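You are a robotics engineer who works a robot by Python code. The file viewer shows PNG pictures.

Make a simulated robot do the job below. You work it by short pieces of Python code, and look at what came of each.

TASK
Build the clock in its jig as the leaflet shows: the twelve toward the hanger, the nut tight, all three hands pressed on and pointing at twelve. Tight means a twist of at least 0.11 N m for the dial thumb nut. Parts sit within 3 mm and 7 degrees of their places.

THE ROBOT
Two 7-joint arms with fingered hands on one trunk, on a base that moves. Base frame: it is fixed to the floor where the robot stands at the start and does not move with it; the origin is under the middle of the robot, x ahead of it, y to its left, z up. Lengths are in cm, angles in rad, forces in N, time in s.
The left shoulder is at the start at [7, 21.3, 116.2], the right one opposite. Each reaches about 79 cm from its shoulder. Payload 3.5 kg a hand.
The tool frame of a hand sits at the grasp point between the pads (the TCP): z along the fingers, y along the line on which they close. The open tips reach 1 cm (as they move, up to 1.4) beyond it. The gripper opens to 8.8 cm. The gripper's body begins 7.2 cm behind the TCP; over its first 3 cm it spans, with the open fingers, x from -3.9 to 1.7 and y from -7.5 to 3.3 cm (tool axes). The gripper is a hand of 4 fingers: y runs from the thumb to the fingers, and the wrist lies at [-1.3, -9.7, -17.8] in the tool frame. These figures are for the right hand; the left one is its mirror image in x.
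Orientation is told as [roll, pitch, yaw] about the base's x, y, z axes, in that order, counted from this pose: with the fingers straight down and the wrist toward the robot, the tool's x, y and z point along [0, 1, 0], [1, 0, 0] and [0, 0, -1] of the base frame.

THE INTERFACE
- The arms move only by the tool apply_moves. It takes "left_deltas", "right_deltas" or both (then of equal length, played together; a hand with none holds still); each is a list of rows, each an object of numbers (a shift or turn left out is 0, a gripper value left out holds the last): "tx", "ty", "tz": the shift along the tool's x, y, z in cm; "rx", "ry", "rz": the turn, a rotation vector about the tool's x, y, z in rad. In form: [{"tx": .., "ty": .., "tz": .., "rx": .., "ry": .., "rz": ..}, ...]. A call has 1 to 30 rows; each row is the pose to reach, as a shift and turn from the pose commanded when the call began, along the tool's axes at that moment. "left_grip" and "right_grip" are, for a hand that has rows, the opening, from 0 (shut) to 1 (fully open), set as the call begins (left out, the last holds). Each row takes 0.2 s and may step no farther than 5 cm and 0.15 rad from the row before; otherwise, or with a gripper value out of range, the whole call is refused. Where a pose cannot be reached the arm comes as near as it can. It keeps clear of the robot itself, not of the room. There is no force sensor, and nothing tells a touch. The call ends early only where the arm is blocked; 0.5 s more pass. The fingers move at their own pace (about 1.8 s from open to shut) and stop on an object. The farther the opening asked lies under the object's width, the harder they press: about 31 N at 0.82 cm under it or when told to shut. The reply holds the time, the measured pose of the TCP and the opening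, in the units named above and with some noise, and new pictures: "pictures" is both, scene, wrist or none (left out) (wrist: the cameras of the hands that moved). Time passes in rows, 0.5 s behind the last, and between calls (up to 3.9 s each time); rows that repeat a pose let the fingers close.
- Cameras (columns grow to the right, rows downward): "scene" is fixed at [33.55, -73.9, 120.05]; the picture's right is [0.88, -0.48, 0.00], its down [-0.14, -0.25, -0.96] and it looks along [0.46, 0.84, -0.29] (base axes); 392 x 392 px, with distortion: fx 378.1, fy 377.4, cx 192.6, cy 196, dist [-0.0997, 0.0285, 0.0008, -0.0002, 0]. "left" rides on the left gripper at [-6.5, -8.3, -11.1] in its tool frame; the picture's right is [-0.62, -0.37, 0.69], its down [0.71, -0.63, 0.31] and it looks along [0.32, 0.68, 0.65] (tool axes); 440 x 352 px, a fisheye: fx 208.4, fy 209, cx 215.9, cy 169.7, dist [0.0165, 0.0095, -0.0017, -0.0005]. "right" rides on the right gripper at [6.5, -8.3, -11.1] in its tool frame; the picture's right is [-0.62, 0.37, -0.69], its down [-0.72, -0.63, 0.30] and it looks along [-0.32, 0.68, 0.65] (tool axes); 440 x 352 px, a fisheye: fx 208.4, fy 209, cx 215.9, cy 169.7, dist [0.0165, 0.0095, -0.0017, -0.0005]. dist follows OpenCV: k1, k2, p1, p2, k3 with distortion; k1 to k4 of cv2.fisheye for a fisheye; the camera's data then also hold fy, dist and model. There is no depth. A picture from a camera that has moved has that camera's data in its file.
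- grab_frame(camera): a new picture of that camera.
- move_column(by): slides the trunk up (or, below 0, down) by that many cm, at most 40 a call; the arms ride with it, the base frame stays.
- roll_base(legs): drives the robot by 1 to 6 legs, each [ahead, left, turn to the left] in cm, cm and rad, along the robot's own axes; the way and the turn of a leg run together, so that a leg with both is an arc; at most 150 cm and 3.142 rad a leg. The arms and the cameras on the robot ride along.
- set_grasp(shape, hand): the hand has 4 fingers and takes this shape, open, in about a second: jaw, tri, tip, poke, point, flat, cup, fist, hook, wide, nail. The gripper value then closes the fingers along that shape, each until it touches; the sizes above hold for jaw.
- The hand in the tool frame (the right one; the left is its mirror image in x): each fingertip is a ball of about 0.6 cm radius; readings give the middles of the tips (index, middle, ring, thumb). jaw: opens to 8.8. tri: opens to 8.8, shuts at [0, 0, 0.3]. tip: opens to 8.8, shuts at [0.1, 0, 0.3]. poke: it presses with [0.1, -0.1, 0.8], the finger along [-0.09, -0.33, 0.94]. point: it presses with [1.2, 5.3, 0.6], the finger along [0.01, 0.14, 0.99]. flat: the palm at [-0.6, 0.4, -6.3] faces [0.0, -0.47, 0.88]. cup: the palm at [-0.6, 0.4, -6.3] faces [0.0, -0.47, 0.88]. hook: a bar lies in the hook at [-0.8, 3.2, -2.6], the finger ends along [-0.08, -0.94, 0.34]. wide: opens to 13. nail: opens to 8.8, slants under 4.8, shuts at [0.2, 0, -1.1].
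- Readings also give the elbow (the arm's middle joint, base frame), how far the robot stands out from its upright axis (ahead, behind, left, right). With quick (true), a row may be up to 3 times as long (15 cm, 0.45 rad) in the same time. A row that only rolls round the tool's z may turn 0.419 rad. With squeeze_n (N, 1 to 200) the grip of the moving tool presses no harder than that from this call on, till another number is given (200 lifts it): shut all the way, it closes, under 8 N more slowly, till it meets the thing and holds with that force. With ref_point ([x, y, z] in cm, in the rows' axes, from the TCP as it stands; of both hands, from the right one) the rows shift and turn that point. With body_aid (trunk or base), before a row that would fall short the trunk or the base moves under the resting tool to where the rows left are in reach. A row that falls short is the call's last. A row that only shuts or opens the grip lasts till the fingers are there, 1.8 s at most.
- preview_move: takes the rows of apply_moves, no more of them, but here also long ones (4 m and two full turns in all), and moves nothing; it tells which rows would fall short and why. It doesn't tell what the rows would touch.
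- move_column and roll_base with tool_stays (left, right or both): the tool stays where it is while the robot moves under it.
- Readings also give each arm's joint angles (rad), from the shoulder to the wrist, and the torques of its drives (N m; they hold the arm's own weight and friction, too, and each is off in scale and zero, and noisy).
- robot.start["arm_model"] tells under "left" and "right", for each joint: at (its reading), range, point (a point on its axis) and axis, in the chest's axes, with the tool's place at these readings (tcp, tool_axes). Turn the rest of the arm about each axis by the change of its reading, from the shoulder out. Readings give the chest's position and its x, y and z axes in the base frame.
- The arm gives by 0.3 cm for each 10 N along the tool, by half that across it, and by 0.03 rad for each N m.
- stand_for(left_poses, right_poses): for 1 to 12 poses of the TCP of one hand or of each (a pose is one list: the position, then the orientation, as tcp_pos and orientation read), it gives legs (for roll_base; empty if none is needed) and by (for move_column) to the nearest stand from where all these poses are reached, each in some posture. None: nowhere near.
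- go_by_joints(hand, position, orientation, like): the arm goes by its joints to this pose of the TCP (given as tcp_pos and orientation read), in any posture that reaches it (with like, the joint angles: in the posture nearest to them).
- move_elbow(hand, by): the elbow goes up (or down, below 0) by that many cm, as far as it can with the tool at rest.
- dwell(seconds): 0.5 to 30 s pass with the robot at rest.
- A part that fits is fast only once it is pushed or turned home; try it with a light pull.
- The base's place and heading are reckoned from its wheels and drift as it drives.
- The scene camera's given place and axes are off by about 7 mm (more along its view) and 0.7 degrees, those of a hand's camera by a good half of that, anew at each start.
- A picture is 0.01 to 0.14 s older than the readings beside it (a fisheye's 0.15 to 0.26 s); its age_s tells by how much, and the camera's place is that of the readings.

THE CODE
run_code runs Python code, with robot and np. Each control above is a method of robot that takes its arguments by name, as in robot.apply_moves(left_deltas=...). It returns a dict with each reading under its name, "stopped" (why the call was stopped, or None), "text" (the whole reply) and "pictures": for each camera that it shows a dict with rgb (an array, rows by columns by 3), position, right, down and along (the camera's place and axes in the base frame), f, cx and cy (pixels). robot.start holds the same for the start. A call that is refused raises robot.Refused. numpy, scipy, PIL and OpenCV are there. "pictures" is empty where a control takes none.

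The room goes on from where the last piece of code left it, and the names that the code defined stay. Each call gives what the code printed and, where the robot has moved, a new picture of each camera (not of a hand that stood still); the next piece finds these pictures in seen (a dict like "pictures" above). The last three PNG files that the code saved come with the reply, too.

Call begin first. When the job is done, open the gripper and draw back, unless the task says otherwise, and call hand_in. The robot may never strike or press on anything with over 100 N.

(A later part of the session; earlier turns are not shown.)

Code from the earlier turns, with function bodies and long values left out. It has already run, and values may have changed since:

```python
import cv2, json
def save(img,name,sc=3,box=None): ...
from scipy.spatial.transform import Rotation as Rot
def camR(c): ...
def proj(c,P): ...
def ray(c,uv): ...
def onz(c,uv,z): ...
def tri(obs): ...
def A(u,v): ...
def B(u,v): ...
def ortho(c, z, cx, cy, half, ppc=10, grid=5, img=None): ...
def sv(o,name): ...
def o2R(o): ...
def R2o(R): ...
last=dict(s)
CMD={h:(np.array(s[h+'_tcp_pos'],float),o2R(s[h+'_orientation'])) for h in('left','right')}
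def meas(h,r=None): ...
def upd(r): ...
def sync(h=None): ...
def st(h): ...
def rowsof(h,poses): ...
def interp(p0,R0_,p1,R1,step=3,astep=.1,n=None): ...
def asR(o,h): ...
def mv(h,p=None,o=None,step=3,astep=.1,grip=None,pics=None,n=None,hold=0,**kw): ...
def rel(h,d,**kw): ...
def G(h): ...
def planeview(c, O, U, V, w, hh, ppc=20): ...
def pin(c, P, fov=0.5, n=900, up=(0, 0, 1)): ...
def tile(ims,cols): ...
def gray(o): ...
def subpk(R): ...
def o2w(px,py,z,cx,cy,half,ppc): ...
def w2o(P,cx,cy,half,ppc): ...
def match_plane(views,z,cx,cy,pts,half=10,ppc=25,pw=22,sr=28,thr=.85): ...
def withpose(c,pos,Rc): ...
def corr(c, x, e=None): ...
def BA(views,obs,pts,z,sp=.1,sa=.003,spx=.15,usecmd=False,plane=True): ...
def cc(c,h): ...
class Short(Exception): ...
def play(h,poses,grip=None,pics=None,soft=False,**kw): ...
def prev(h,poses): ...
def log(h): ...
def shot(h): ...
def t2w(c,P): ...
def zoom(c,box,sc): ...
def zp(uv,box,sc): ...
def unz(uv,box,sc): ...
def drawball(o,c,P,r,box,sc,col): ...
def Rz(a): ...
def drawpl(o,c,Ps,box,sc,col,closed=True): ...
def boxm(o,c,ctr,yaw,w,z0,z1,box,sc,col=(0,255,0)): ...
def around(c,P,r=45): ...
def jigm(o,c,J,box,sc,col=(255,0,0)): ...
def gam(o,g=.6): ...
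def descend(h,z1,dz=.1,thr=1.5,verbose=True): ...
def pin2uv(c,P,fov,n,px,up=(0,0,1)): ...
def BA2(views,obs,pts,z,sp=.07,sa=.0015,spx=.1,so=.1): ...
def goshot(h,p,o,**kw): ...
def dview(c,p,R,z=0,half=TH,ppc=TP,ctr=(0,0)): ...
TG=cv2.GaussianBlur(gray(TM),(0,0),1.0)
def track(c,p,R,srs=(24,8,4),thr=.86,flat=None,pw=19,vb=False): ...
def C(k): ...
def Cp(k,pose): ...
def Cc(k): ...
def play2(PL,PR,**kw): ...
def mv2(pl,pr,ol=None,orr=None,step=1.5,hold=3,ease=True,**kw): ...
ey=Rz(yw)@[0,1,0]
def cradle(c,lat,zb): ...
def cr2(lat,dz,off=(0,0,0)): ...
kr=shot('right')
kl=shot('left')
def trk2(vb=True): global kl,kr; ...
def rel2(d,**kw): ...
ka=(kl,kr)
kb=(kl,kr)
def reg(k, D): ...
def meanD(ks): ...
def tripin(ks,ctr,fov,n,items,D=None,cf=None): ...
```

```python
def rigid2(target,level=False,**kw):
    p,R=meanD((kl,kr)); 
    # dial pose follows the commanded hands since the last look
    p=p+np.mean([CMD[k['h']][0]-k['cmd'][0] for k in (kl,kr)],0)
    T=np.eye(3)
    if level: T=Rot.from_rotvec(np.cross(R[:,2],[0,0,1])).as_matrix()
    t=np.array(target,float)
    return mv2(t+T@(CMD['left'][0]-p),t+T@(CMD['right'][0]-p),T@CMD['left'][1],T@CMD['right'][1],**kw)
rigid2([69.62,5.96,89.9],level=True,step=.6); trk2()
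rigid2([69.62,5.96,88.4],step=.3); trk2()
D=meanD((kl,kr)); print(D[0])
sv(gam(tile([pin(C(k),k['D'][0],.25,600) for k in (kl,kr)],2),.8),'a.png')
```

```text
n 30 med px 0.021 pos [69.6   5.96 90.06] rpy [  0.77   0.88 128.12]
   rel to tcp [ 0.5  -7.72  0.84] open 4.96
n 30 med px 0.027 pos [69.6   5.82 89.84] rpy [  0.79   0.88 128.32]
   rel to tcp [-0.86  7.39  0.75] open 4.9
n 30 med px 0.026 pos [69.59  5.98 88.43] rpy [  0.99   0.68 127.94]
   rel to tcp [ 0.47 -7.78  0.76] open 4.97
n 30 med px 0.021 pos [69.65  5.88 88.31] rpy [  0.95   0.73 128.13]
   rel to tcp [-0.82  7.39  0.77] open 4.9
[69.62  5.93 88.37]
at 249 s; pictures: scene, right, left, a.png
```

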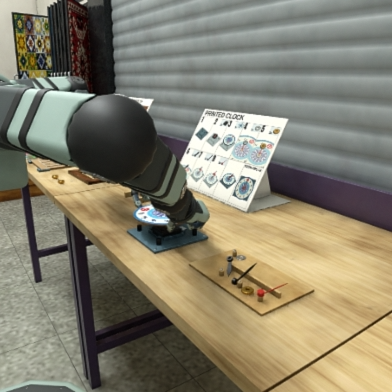

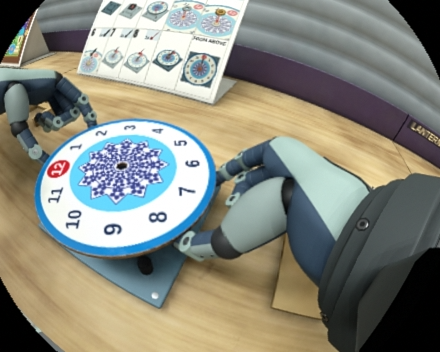

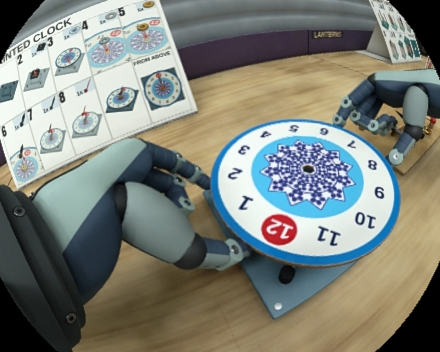

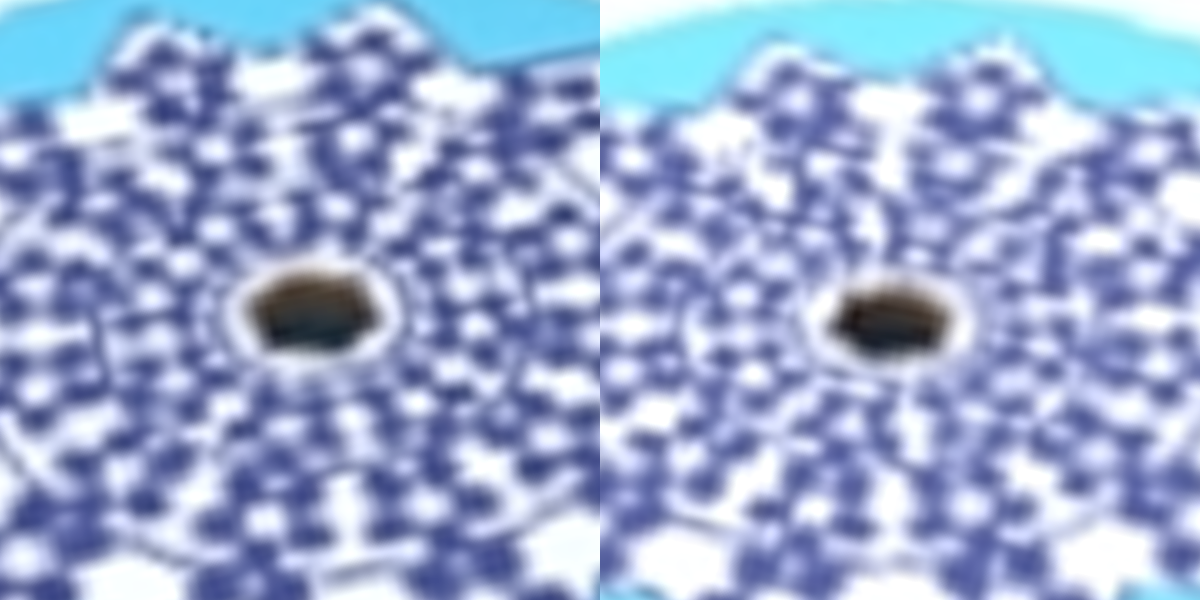

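```python
rigid2([69.62,5.96,87.4],step=.25); trk2()
def ringov(o,c,P,r,ctr,fov,n,R=np.eye(3),col=(255,0,0),src=None):
    t=np.linspace(0,2*np.pi,30); Q=np.array(P)+np.c_[r*np.cos(t),r*np.sin(t),0*t]@R.T
    cv2.polylines(o,[np.round(w2pin(c,Q,ctr,fov,n)*8).astype(np.int32)],True,col,1,cv2.LINE_AA,3)
def w2pin(c,Q,P,fov,n,up=(0,0,1)):
    a=np.array(P,float)-c['position']; a/=np.linalg.norm(a); rt=np.cross(a,up); rt/=np.linalg.norm(rt); dn=np.cross(a,rt)
    d=np.asarray(Q,float)-c['position']; xy=np.stack([d@rt,d@dn],-1)/(d@a)[...,None]
    return (xy/(2*np.tan(fov/2))+.5)*n-.5
def holeview(zs=(0,),fov=.2,n=600):
    ims=[]
    for k in (kl,kr):
        c=Cc(k); p,R=k['D']; o=np.ascontiguousarray(gam(pin(c,p,fov,n),.8))
        a=w2pin(c,np.array([p-R[:,2]*.3,p+R[:,2]*2]),p,fov,n).astype(int); cv2.line(o,tuple(map(int,a[0])),tuple(map(int,a[1])),(0,255,0),1)
        ringov(o,c,p,.45,p,fov,n,R); ims.append(o)
    return tile(ims,2)
sv(holeview(),'a.png')
```

```text
n 30 med px 0.017 pos [69.61  6.03 87.53] rpy [  1.3    1.13 128.13]
   rel to tcp [ 0.49 -7.76  0.84] open 4.97
n 30 med px 0.028 pos [69.63  5.89 87.28] rpy [  1.29   1.18 128.3 ]
   rel to tcp [-0.85  7.37  0.72] open 4.9
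at 251 s; pictures: scene, right, left, a.png
```

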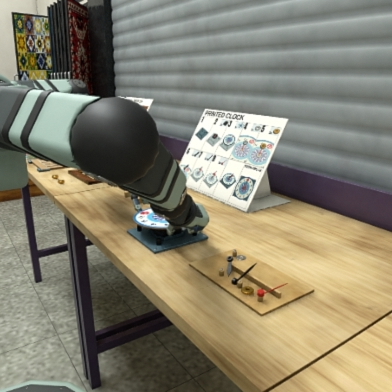

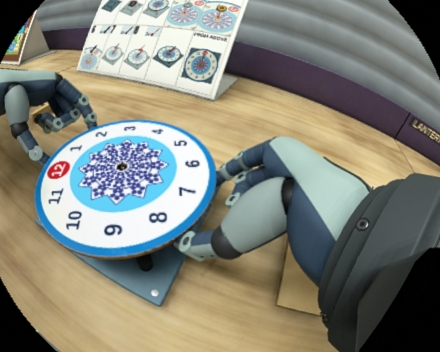

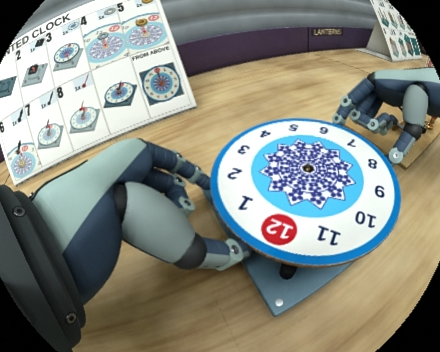

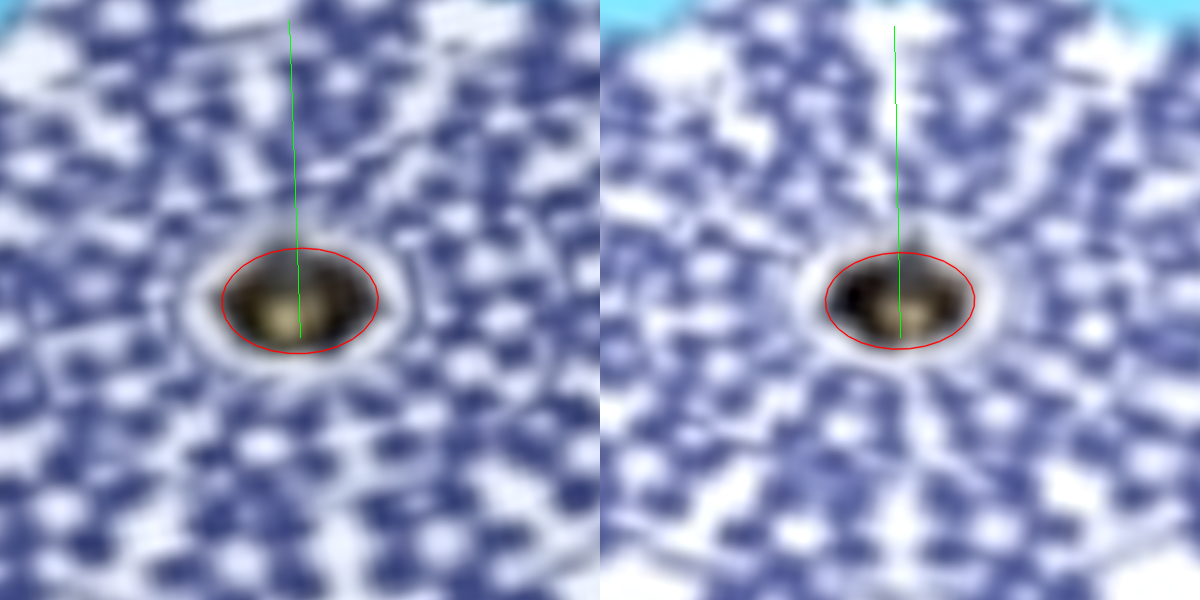

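```python
rigid2([69.69,5.98,86.2],level=True,step=.2); trk2()
sv(holeview(),'a.png')
```

```text
n 30 med px 0.017 pos [69.68  6.03 86.34] rpy [  0.03  -0.25 128.21]
   rel to tcp [ 0.48 -7.79  0.62] open 5.11
n 30 med px 0.029 pos [69.68  5.94 86.08] rpy [  0.04  -0.13 128.43]
   rel to tcp [-0.87  7.36  0.94] open 4.9
at 255 s; pictures: scene, right, left, a.png
```

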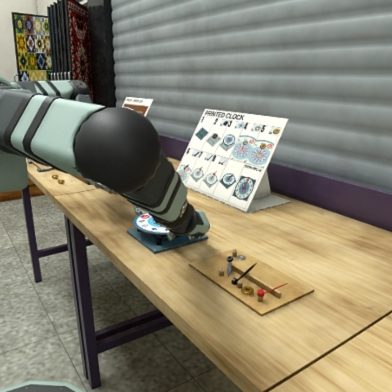

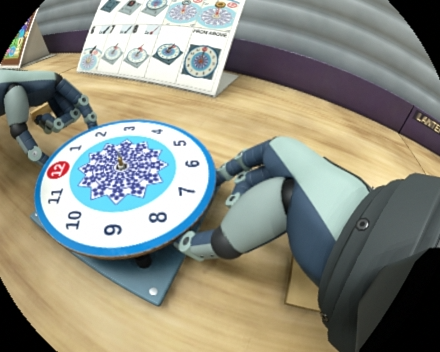

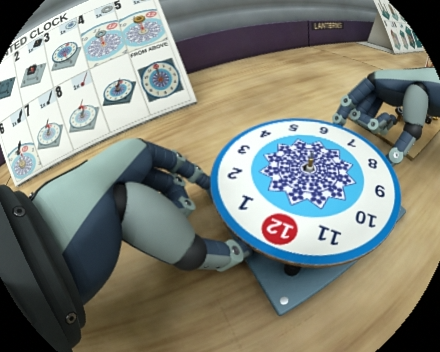

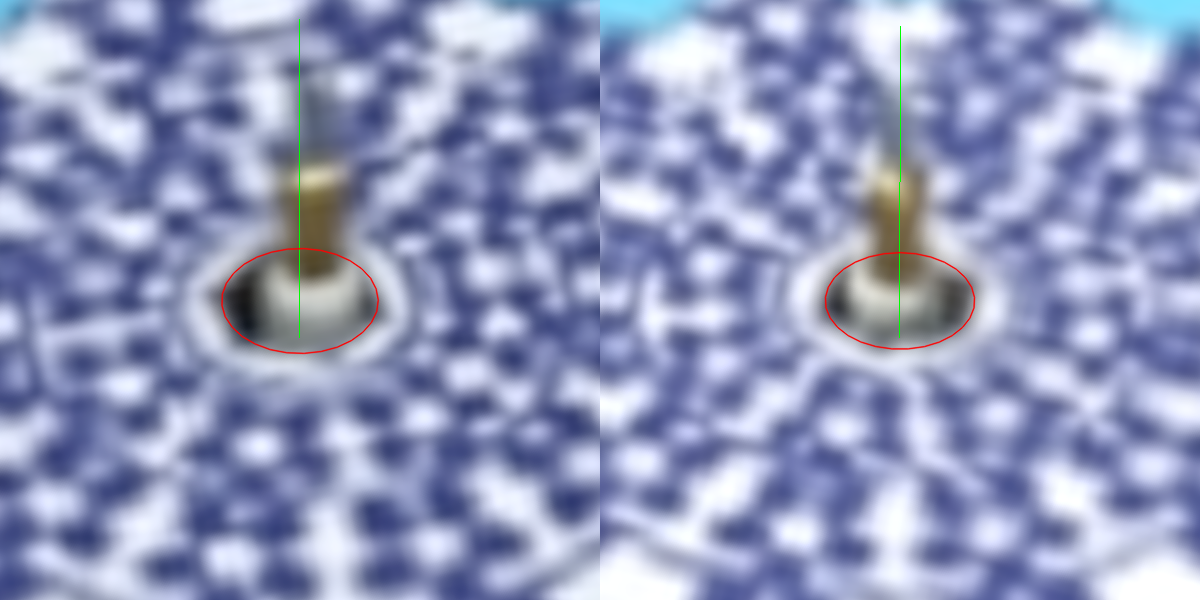

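```python
rel2(np.array([-.06,-.045,0]),step=.2); rel2(np.array([0,0,-1.0]),step=.15); trk2()
a=holeview()
rel2(np.array([0,0,-.7]),step=.15); trk2(); log('left'); log('right')
sv(np.vstack([a,holeview()]),'a.png')
```

```text
n 28 med px 0.02 pos [69.63  6.02 85.26] rpy [  0.13  -0.53 128.96]
   rel to tcp [ 0.5  -7.75  0.54] open 5.16
n 28 med px 0.023 pos [69.59  5.92 85.03] rpy [  0.1   -0.39 129.16]
   rel to tcp [-0.9   7.39  0.89] open 5.64
n 28 med px 0.02 pos [69.7   6.13 85.04] rpy [  0.21   0.41 128.14]
   rel to tcp [ 0.57 -7.65  1.02] open 5.08
n 28 med px 0.027 pos [69.74  5.99 84.39] rpy [  0.36   0.8  128.02]
   rel to tcp [-0.75  7.46  0.95] open 5.14
[69.13 13.78 84.02] [-0.06 -0.17 -0.04] [-0.001, 0.002, 0.0] tq [11.14, -1.48, 5.58, 1.65, -1.15, 0.1, 0.04] ftz [ 0.26 -4.01 -4.61  0.19] op 5.08
[70.49 -1.47 83.44] [-0.15 -0.15  0.37] [0.008, 0.003, 0.001] tq [7.61, -0.54, 1.68, 0.97, 0.6, 0.4, -0.33] ftz [ 0.26 -3.92 -4.52  0.21] op 5.14
at 261 s; pictures: scene, right, left, a.png
```

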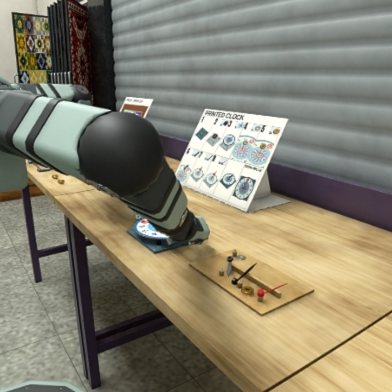

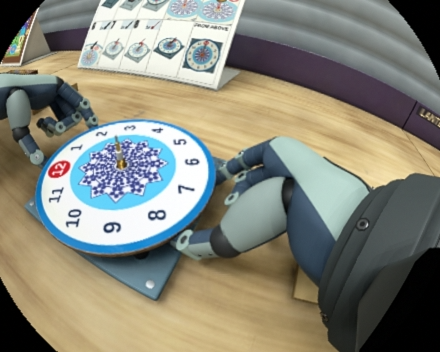

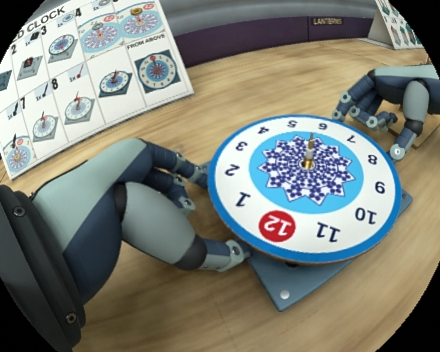

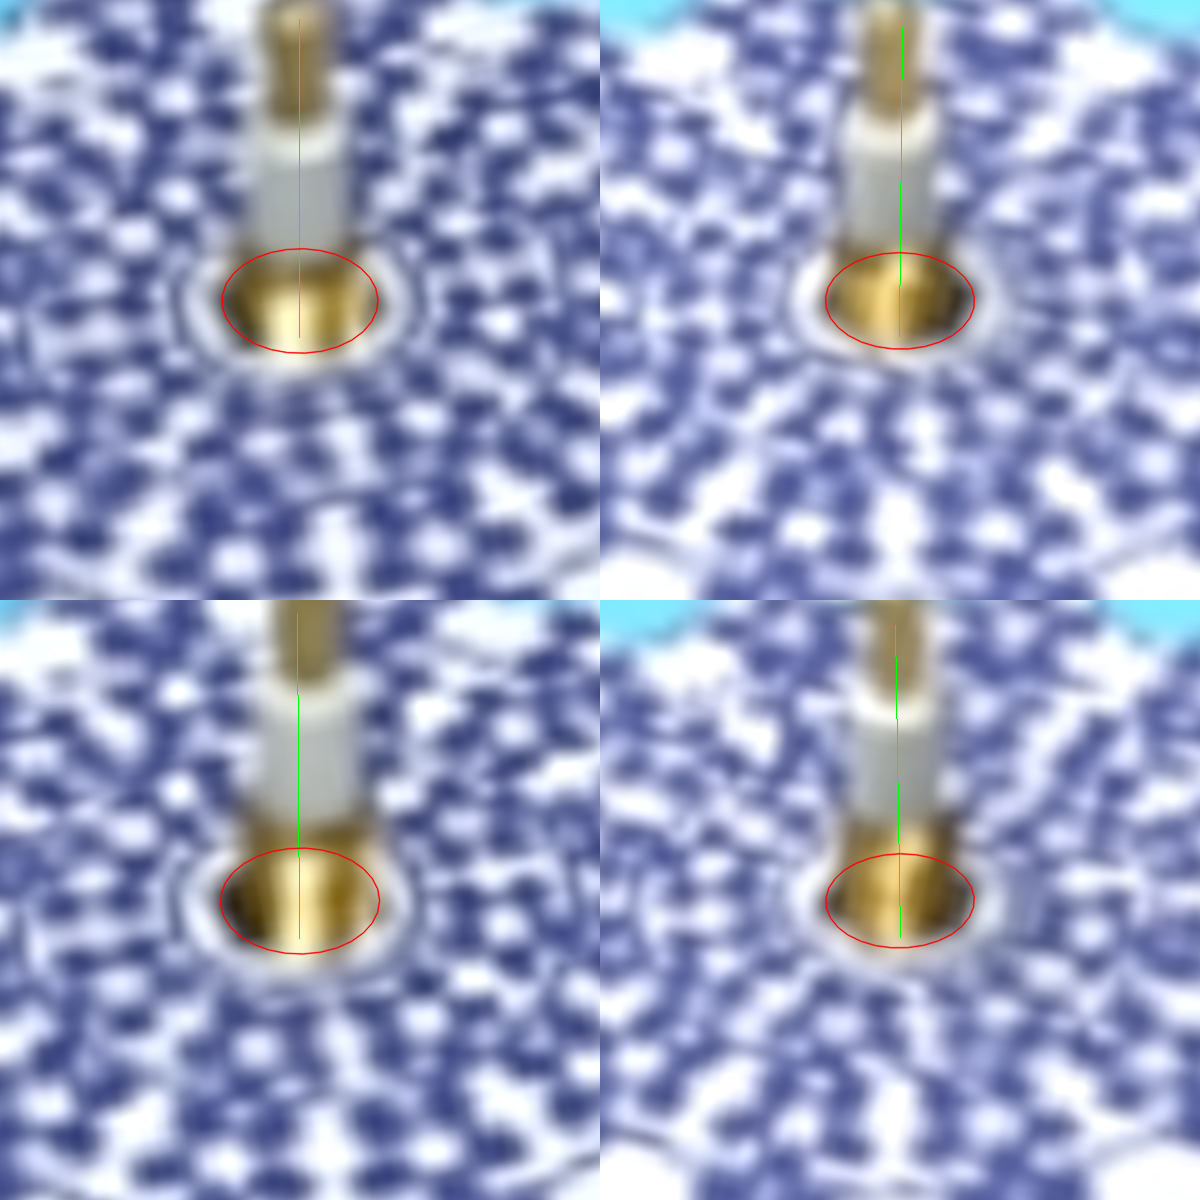

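```python
mv2(CMD['left'][0]+0.5*ey,CMD['right'][0]+[0,0,.45]-0.5*ey,step=.2); log('left'); log('right')
mv2(CMD['left'][0]+2*ey,CMD['right'][0]-2*ey,step=.4)
mv2(CMD['left'][0]+[0,0,4],CMD['right'][0]+[0,0,4],step=1)
kl=shot('left');kr=shot('right'); DJ=np.array([69.65,6.0,84.7])
for k in (kl,kr): k['D']=track(Cc(k),DJ,Rz(np.radians(128)),vb=True); track(C(k),DJ,Rz(np.radians(128)),vb=True)
sv(gam(tile([pin(C(k),DJ,1.1,600) for k in (kl,kr)]+[pin(C(k),DJ+[0,0,1.3],.3,600) for k in (kl,kr)],2),.8),'a.png')
```

```text
[69.09 14.28 84.02] [ 0.06 -0.08 -0.01] [-0.001, 0.002, 0.0] tq [10.74, -1.2, 5.31, 1.16, -1.22, 0.08, 0.05] ftz [ 0.26 -4.01 -4.61  0.19] op 5.08
[70.54 -1.97 83.89] [-0.15 -0.24 -0.11] [0.002, 0.0, -0.001] tq [10.51, -0.04, 4.0, 1.89, -0.98, -0.17, -0.09] ftz [ 0.26 -3.92 -4.52  0.22] op 5.09
n 29 med px 0.026 pos [69.61  6.18 85.09] rpy [ -0.01   0.1  128.17]
n 29 med px 0.025 pos [69.67  6.01 85.03] rpy [  0.11   0.15 128.1 ]
n 30 med px 0.031 pos [69.75  5.96 84.77] rpy [  0.18   0.18 128.19]
n 30 med px 0.031 pos [69.55  5.93 84.87] rpy [  0.01   0.15 128.11]
at 268 s; pictures: scene, right, left, a.png
```

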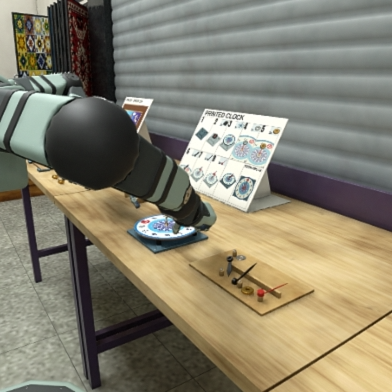

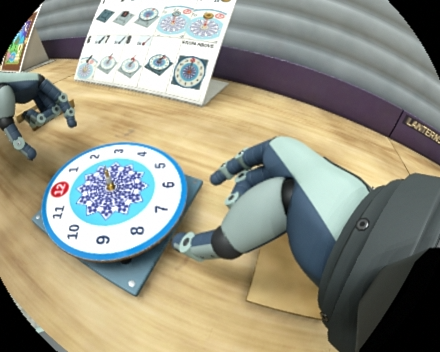

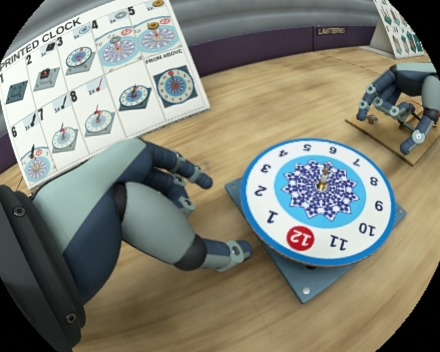

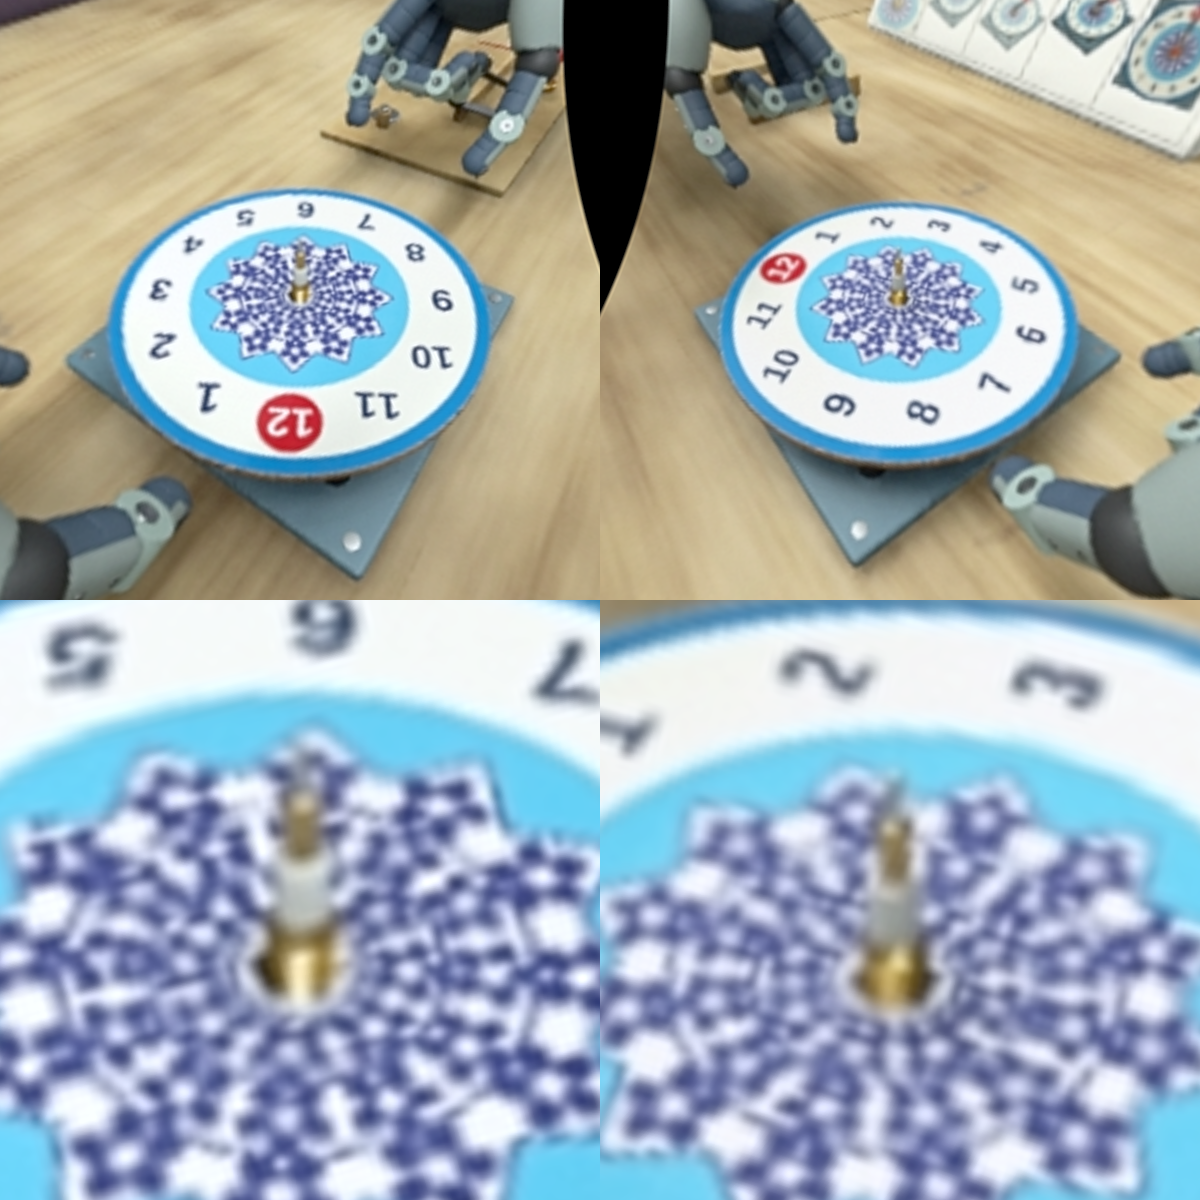

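```python
D=meanD((kl,kr))
o=tripin((kl,kr),DJ,1.1,600,[('NL',(351,541),(712,311)),('NR',(496,298),(859,529)),('cNL',(358,575),(696,308)),('cNR',(514,292),(857,563))],D)
print(np.degrees(np.arctan2(*(o['NL']-o['NR'])[[1,0]]))-90,np.degrees(np.arctan2(*(o['cNL']-o['cNR'])[[1,0]]))-90)
mv2([68,30,96],[68,-8,96],[0,0,0],[0,0,.5],step=3)
upd(robot.set_grasp(shape='jaw',hand='right')); print(last['right_fingertips'],last['right_opening'])
P0=[69.65,6,92]
print(prev('right',[(P0,[0,0,.8]),(P0,[0,0,1.8])]+[([69.65,6,85.8],[0,0,y]) for y in (1.8,1.2,.6,0,-.4,-.8,-1.2)]))
print(prev('right',[(P0,[0,0,.8]),(P0,[0,0,1.8])]+[([69.65,6,85.8],[0,0,y]) for y in (1.8,2.2,2.6,3.0)]))
```

```text
NL [62.24 11.9  82.86] [0.3, 0.2]
NR [63.68 -1.35 83.  ] [0.3, 0.4]
cNL [61.53 12.55 82.83] [0.5, 0.3]
cNR [63.17 -2.28 83.02] [0.1, 0.1]
6.226691433979411 6.294629149376561
[[0.5, 4.86, 0.33], [-0.9, 4.69, 0.44], [-2.27, 4.28, 0.18], [-0.01, -5.04, 0.09]] 7.98
every row is in reach
every row is in reach
at 273 s; pictures: scene, right, left
```

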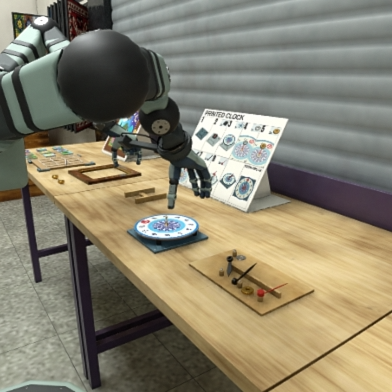

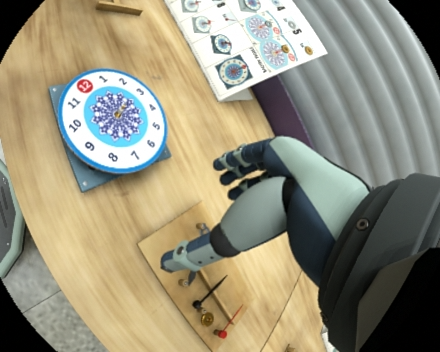

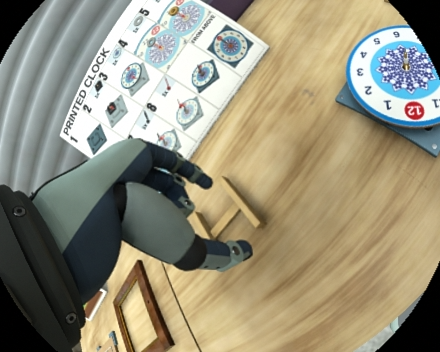

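```python
mv('left',[74,24,93],[0,0,0.3])
mv('right',[69.65,6,92],[0,0,1.0],grip=1); mv('right',[69.65,6,88],[0,0,2.2]); mv('right',[69.65,6,86.6],hold=4)
print(last['right_fingertips'])
def look(h,p=None,yaw=None,vb=True):
    global DP
    k=shot(h); p=DP[0] if p is None else p; R=DP[1] if yaw is None else Rz(np.radians(yaw))
    k['D']=track(Cc(k),p,R,vb=vb)
    if k['D'] is not None: DP=k['D']
    return k
DP=(DJ,Rz(np.radians(128)))
kr=look('right'); d=kr['D'][0]
mv('right',[d[0],d[1],d[2]+1.4],hold=2); log('right')
descend('right',d[2]+.6,.1,1.2)
```

```text
[[0.5, 4.86, 0.33], [-0.92, 4.94, 0.41], [-2.36, 5.12, 0.02], [-0.01, -5.04, 0.09]]
n 16 med px 0.029 pos [69.49  6.12 84.82] rpy [  0.43  -0.09 128.28]
[69.49  6.12 86.22] [-0.07 -0.06  0.06] [0.004, -0.005, -0.0] tq [18.2, -0.37, 4.08, -1.75, -0.42, -0.45, -0.05] ftz [0.33 0.41 0.02 0.09] op 8.23
[69.49  6.12 86.12] [-0.14 -0.13  0.06] [0.004, -0.005, -0.0] tq [17.89, -1.02, 3.87, -2.2, -0.49, -0.44, -0.09] ftz [0.33 0.41 0.02 0.09] op 8.23
[69.49  6.12 86.02] [-0.11 -0.12  0.07] [0.004, -0.005, -0.0] tq [18.12, -0.93, 3.92, -2.07, -0.44, -0.47, -0.07] ftz [0.33 0.41 0.02 0.09] op 8.23
[69.49  6.12 85.92] [ 0.02 -0.16  0.03] [0.003, -0.005, -0.003] tq [18.41, -0.4, 3.93, -1.36, -0.46, -0.37, -0.07] ftz [0.33 0.41 0.02 0.09] op 8.23
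[69.49  6.12 85.82] [-0.    0.01  0.08] [0.003, -0.005, -0.001] tq [18.17, -0.8, 3.9, -1.96, -0.43, -0.56, -0.04] ftz [0.33 0.41 0.02 0.09] op 8.23
[69.49  6.12 85.72] [-0.    0.01  0.18] [0.003, -0.005, -0.001] tq [18.57, -0.29, 4.06, -1.32, -0.38, -0.44, -0.05] ftz [0.33 0.41 0.02 0.09] op 8.23
[69.49  6.12 85.62] [ 0.12 -0.07  0.19] [0.005, -0.004, -0.003] tq [17.85, -0.27, 3.63, -1.23, -0.3, -0.28, -0.08] ftz [0.33 0.33 0.02 0.09] op 8.23
[69.49  6.12 85.52] [-0.04 -0.1   0.12] [0.005, -0.004, -0.003] tq [16.8, -0.51, 3.58, -1.19, -0.28, -0.19, -0.05] ftz [0.33 0.33 0.02 0.09] op 8.16
contact at 85.52
at 285 s; pictures: scene, right, left
```

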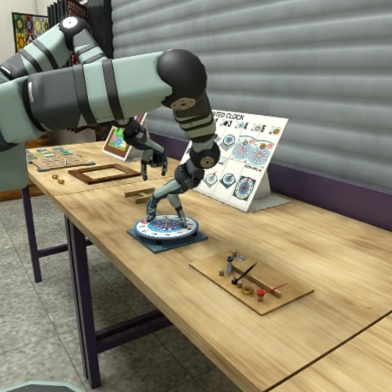

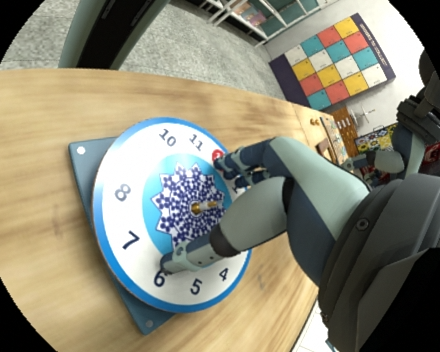

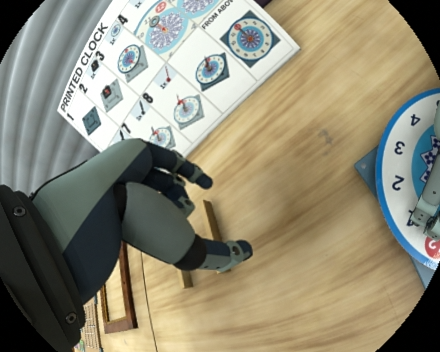

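```python
def yawof(R): return np.degrees(np.arctan2(R[1,0],R[0,0]))
def findyaw(c,p):
    o=cv2.GaussianBlur(gray(dview(c,p,np.eye(3))),(0,0),3); T=cv2.GaussianBlur(TG,(0,0),3); n=o.shape[0]
    def pol(i): 
        a=cv2.warpPolar(i,(200,360),((n-1)/2,(n-1)/2),200,cv2.WARP_POLAR_LINEAR)[:,122:178]; return a-cv2.blur(a,(1,41))
    a=pol(o);b=pol(T); ok=(cv2.blur(cv2.warpPolar(o,(200,360),((n-1)/2,(n-1)/2),200,cv2.WARP_POLAR_LINEAR)[:,122:178].max(1)[:,None],(1,5))>150)
    sc=[(np.clip(a,-60,60)*np.clip(np.roll(b,-s_,0),-60,60)*ok).sum() for s_ in range(360)]; return float(np.argmax(sc))
mv('right',o=[0,0,1.8],astep=.05,hold=4); log('right')
k=shot('right'); y=findyaw(Cc(k),DP[0]); print(y); kr=look('right',yaw=y)
```

```text
[69.49  6.12 85.52] [-0.25 -0.09  0.08] [0.007, 0.003, 0.001] tq [16.77, -1.02, 3.51, -1.41, -0.11, 0.02, -0.03] ftz [0.33 0.29 0.02 0.09] op 8.09
111.0
n 14 med px 0.019 pos [69.66  6.14 84.74] rpy [  0.24   1.33 110.7 ]
at 289 s; pictures: scene, right
```

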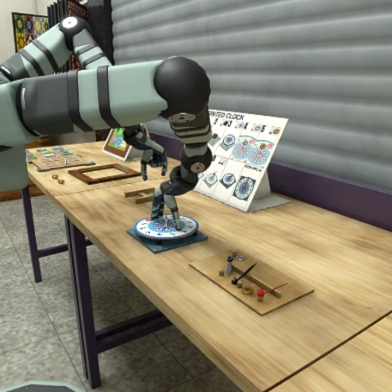

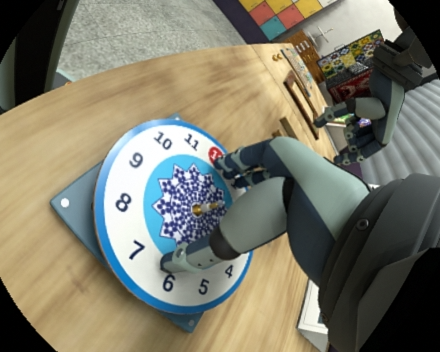

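```python
yaw=1.8
for i in range(8):
    e=yawof(DP[1])-6.3
    if e<6: break
    yaw-=min(.4,np.radians(e-3))
    if yaw<-.7: break
    mv('right',o=[0,0,yaw],astep=.05,hold=4); log('right')
    k=shot('right'); y=findyaw(Cc(k),DP[0]); kr=look('right',yaw=y); print(round(yaw,2),y)
    if kr['D'] is None: break
```

```text
[69.49  6.12 85.52] [-0.16 -0.19  0.1 ] [0.012, -0.001, 0.004] tq [14.73, -0.61, 3.61, -0.91, -0.24, 0.31, -0.07] ftz [0.33 0.33 0.02 0.09] op 8.08
n 15 med px 0.022 pos [69.64  6.04 84.74] rpy [-0.01  1.37 90.16]
1.4 91.0
[69.49  6.12 85.52] [-0.18 -0.08  0.19] [0.008, -0.005, 0.003] tq [13.79, -0.69, 3.41, -0.46, -0.18, 0.16, -0.04] ftz [0.33 0.26 0.02 0.09] op 8.7
n 15 med px 0.032 pos [69.57  5.98 84.7 ] rpy [ 0.24  1.14 68.06]
1.0 69.0
[69.49  6.12 85.52] [-0.02 -0.16  0.17] [0.008, -0.005, -0.005] tq [13.73, -0.95, 3.15, 0.07, -0.01, -0.28, -0.04] ftz [0.33 0.33 0.02 0.09] op 8.06
n 15 med px 0.032 pos [69.54  5.98 84.75] rpy [ 0.38  1.48 45.76]
0.6 46.0
[69.49  6.12 85.52] [-0.11 -0.18  0.14] [-0.001, -0.007, 0.006] tq [14.6, -0.63, 3.09, -0.16, 0.07, 0.11, -0.07] ftz [0.33 0.43 0.02 0.09] op 8.14
n 17 med px 0.028 pos [69.54  6.05 84.74] rpy [ 0.57  1.21 27.88]
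0.2 28.0
[69.49  6.12 85.52] [ 0.01 -0.2   0.12] [0.005, -0.009, -0.003] tq [14.11, 0.19, 2.64, -0.45, 0.19, -0.22, -0.08] ftz [0.33 0.34 0.02 0.09] op 8.12
n 17 med px 0.036 pos [69.49  5.96 84.73] rpy [ 0.06  1.38 11.01]
-0.12 12.0
at 311 s; pictures: scene, right
```

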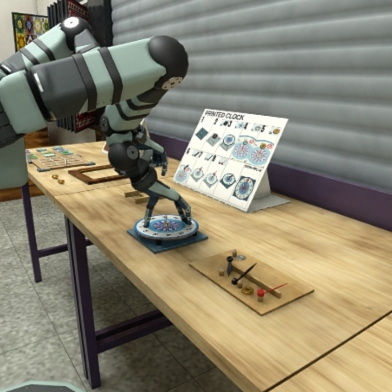

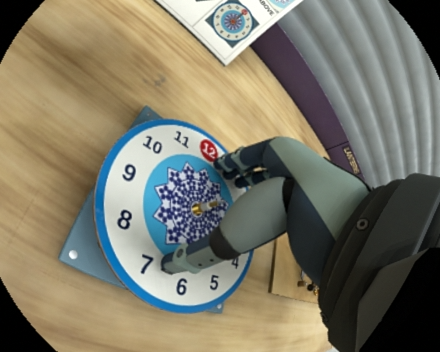

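```python
yaw-=np.radians(4); mv('right',o=[0,0,yaw],astep=.03,hold=4); kr=look('right')
rel('right',[0,0,1],step=.3); rel('right',[0,0,5],step=1.5)
mv('right',[74,-2,92],[0,0,0.3],hold=4); kr=look('right')
mv('left',[74,16,92],[0,0,-0.2],hold=4); kl=look('left')
ims=[dview(Cc(k),*k['D'],z=-2.0,half=10,ppc=30) for k in (kl,kr)]
sv(gam(tile(ims,2),.8),'a.png')
```

```text
n 16 med px 0.037 pos [69.43  5.82 84.74] rpy [-0.1   1.41  9.27]
n 30 med px 0.027 pos [69.54  6.11 84.9 ] rpy [-0.2  -0.21  6.06]
n 29 med px 0.025 pos [69.68  5.9  85.09] rpy [-0.36 -0.07  6.27]
at 325 s; pictures: scene, right, left, a.png
```

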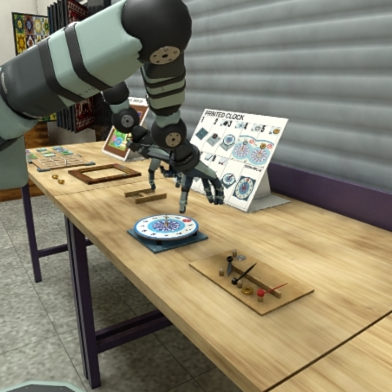

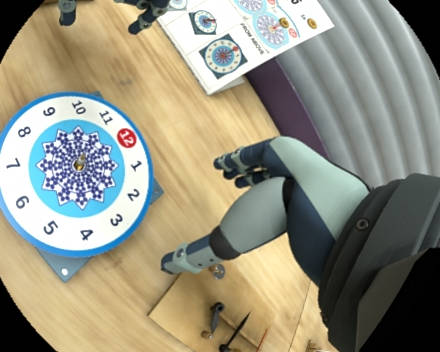

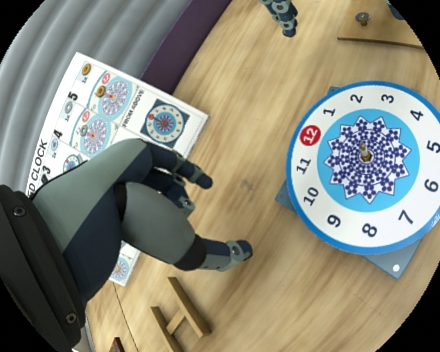

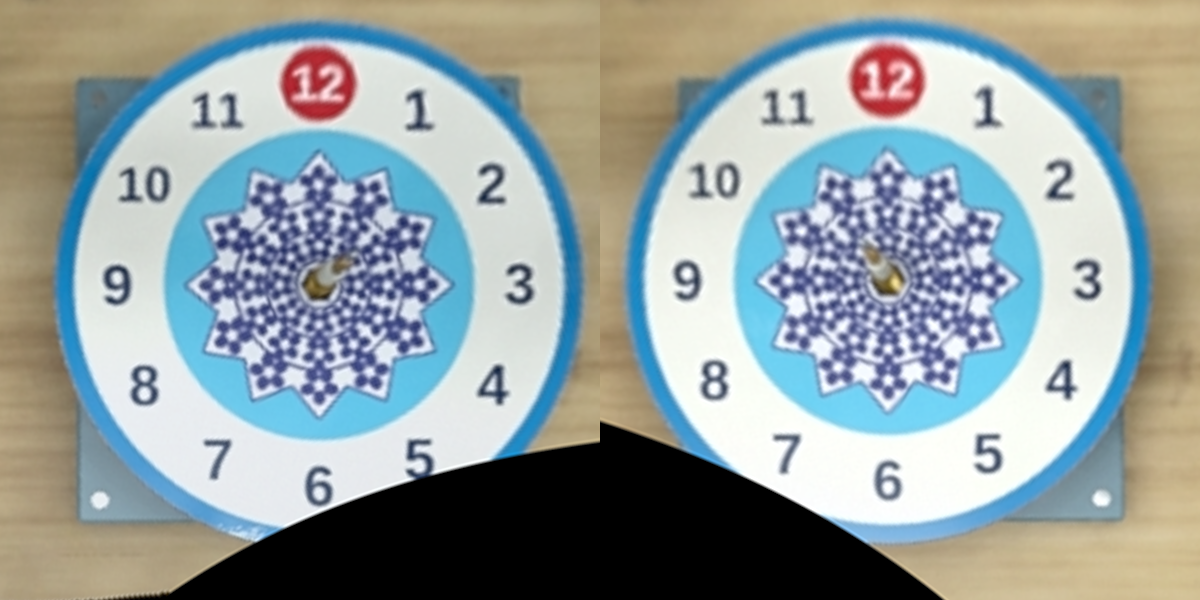

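```python
mv('right',[74,-4,96],[0,0,0.0])
upd(robot.set_grasp(shape='nail',hand='right'))
print(prev('left',[([76,20,96],[-.9,0,0.0])]))
mv('left',[76,20,96],[-.9,0,0.0],hold=4)
ims=[]
for g in (0.5,0.36,0.25,0.14):
    mv('right',grip=g,hold=6); print(g,last['right_opening'],last['right_fingertips'])
    k=shot('left'); c=C(k); p,R=meas('right'); ctr=p+R@[0,0,-2]; o=np.ascontiguousarray(gam(pin(c,ctr,.5,600),.8))
    for Q in np.array(last['right_fingertips']): 
        u=w2pin(c,p+R@Q,ctr,.5,600); cv2.circle(o,tuple(map(int,u)),int(.6/np.linalg.norm(p+R@Q-c['position'])/.51*600),(255,0,0),1)
    ims.append(o)
print(c['position']); sv(tile(ims,2),'a.png')
```

```text
every row is in reach
0.5 4.29 [[-0.09, 2.79, -1.0], [-0.74, -0.31, -3.91], [-2.06, -0.59, -4.59], [0.03, -2.8, -1.17]]
0.36 3.26 [[0.05, 2.16, -1.11], [-0.74, -0.31, -3.91], [-2.06, -0.59, -4.59], [0.02, -2.27, -1.13]]
0.25 2.22 [[0.18, 1.74, -0.99], [-0.66, -0.32, -3.96], [-2.06, -0.59, -4.59], [0.2, -1.82, -1.09]]
0.14 1.2 [[0.2, 1.19, -1.06], [-0.66, -0.32, -3.96], [-2.06, -0.59, -4.59], [0.2, -1.28, -1.21]]
[ 67.86  24.18 107.9 ]
at 343 s; pictures: scene, right, left, a.png
```

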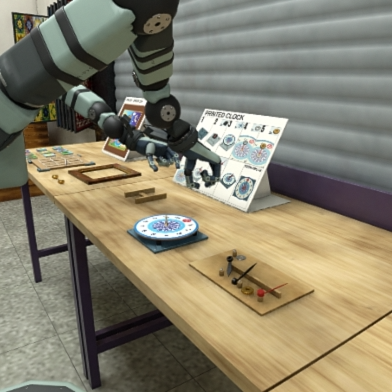

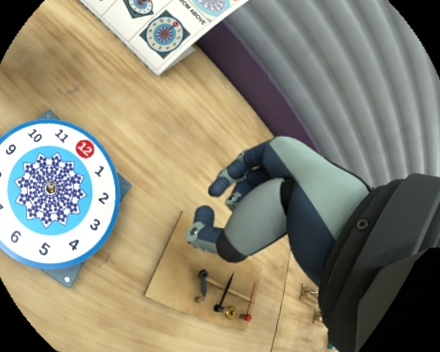

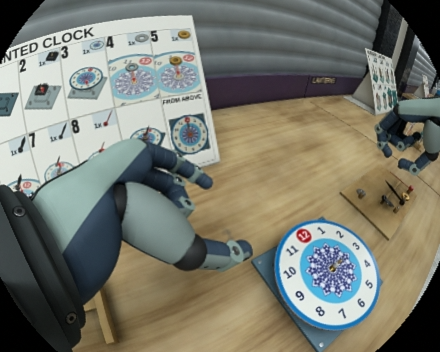

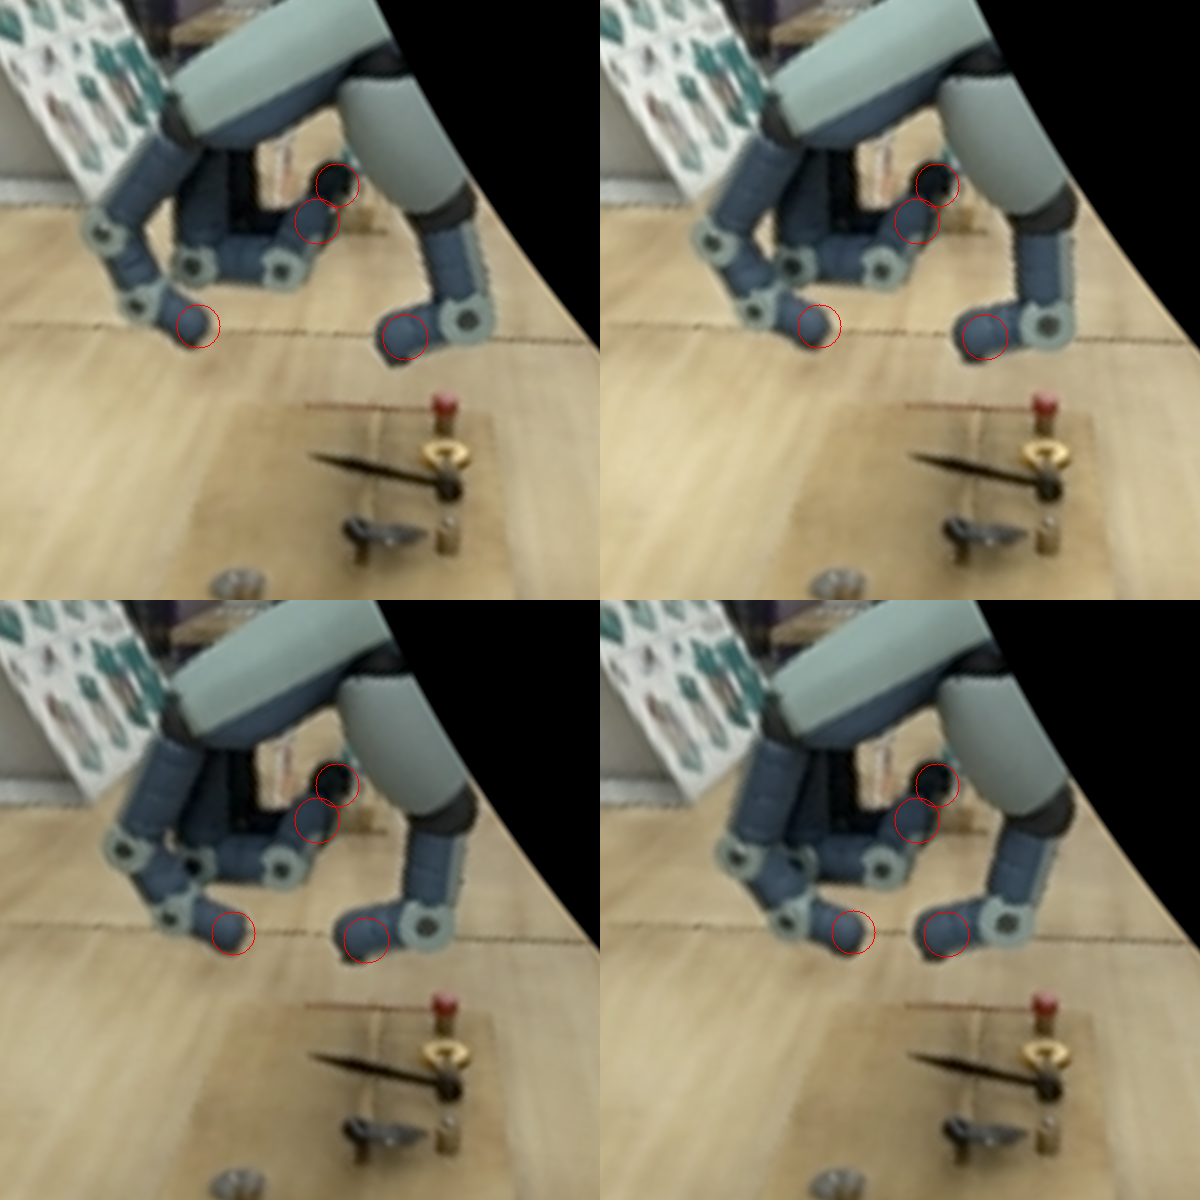

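```python
def toolside(c,pose,x=0.,half=5.5,ppc=55,zc=-2.5):
    p,R=pose; n=int(2*half*ppc); i=(np.arange(n)+.5)/ppc
    Q=np.stack([np.full((n,n),x),(half-i)[None]+0*i[:,None],(zc-half+i)[:,None]+0*i[None]],-1)
    uv=proj(c,p+Q@R.T).astype(np.float32); o=np.ascontiguousarray(gam(cv2.remap(c['rgb'],uv[...,0],uv[...,1],cv2.INTER_CUBIC),.8))
    for y in range(-5,6):
        cv2.putText(o,str(y),(int((half-y)*ppc)-5,12),0,.4,(255,0,0),1)
        for z in range(-7,3):
            cv2.circle(o,(int((half-y)*ppc),int((z-zc+half)*ppc)),1,(255,0,0),-1); cv2.putText(o,str(z),(0,int((z-zc+half)*ppc)+4),0,.4,(255,0,0),1)
    return o
mv('right',[72,-2,103],[0,0,0.0])
mv('left',[79,14,93],[-.9,0,-0.25],hold=4)
ims=[]
for sh,gs in(('nail',(0.34,.2)),('tip',(0.3,.13))):
    upd(robot.set_grasp(shape=sh,hand='right'))
    for g in gs:
        mv('right',grip=g,hold=8); print(sh,g,last['right_opening'],last['right_fingertips'])
        k=shot('left'); ims.append(toolside(C(k),meas('right')))
print(C(k)['position']); sv(tile(ims,2),'a.png')
```

```text
nail 0.34 2.96 [[0.11, 2.09, -1.01], [-0.74, -0.32, -3.88], [-2.1, -0.68, -4.67], [0.06, -2.17, -1.04]]
nail 0.2 1.84 [[0.22, 1.51, -1.06], [-0.74, -0.31, -4.04], [-2.1, -0.68, -4.67], [0.26, -1.5, -1.2]]
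tip 0.3 2.69 [[-0.06, 1.89, 0.27], [-0.8, -0.29, -3.95], [-2.1, -0.68, -4.67], [-0.04, -2.05, 0.2]]
tip 0.13 1.01 [[0.14, 1.08, 0.4], [-0.73, -0.31, -4.02], [-2.07, -0.56, -4.58], [0.03, -1.2, 0.18]]
[ 72.17  20.03 105.07]
at 360 s; pictures: scene, right, left, a.png
```

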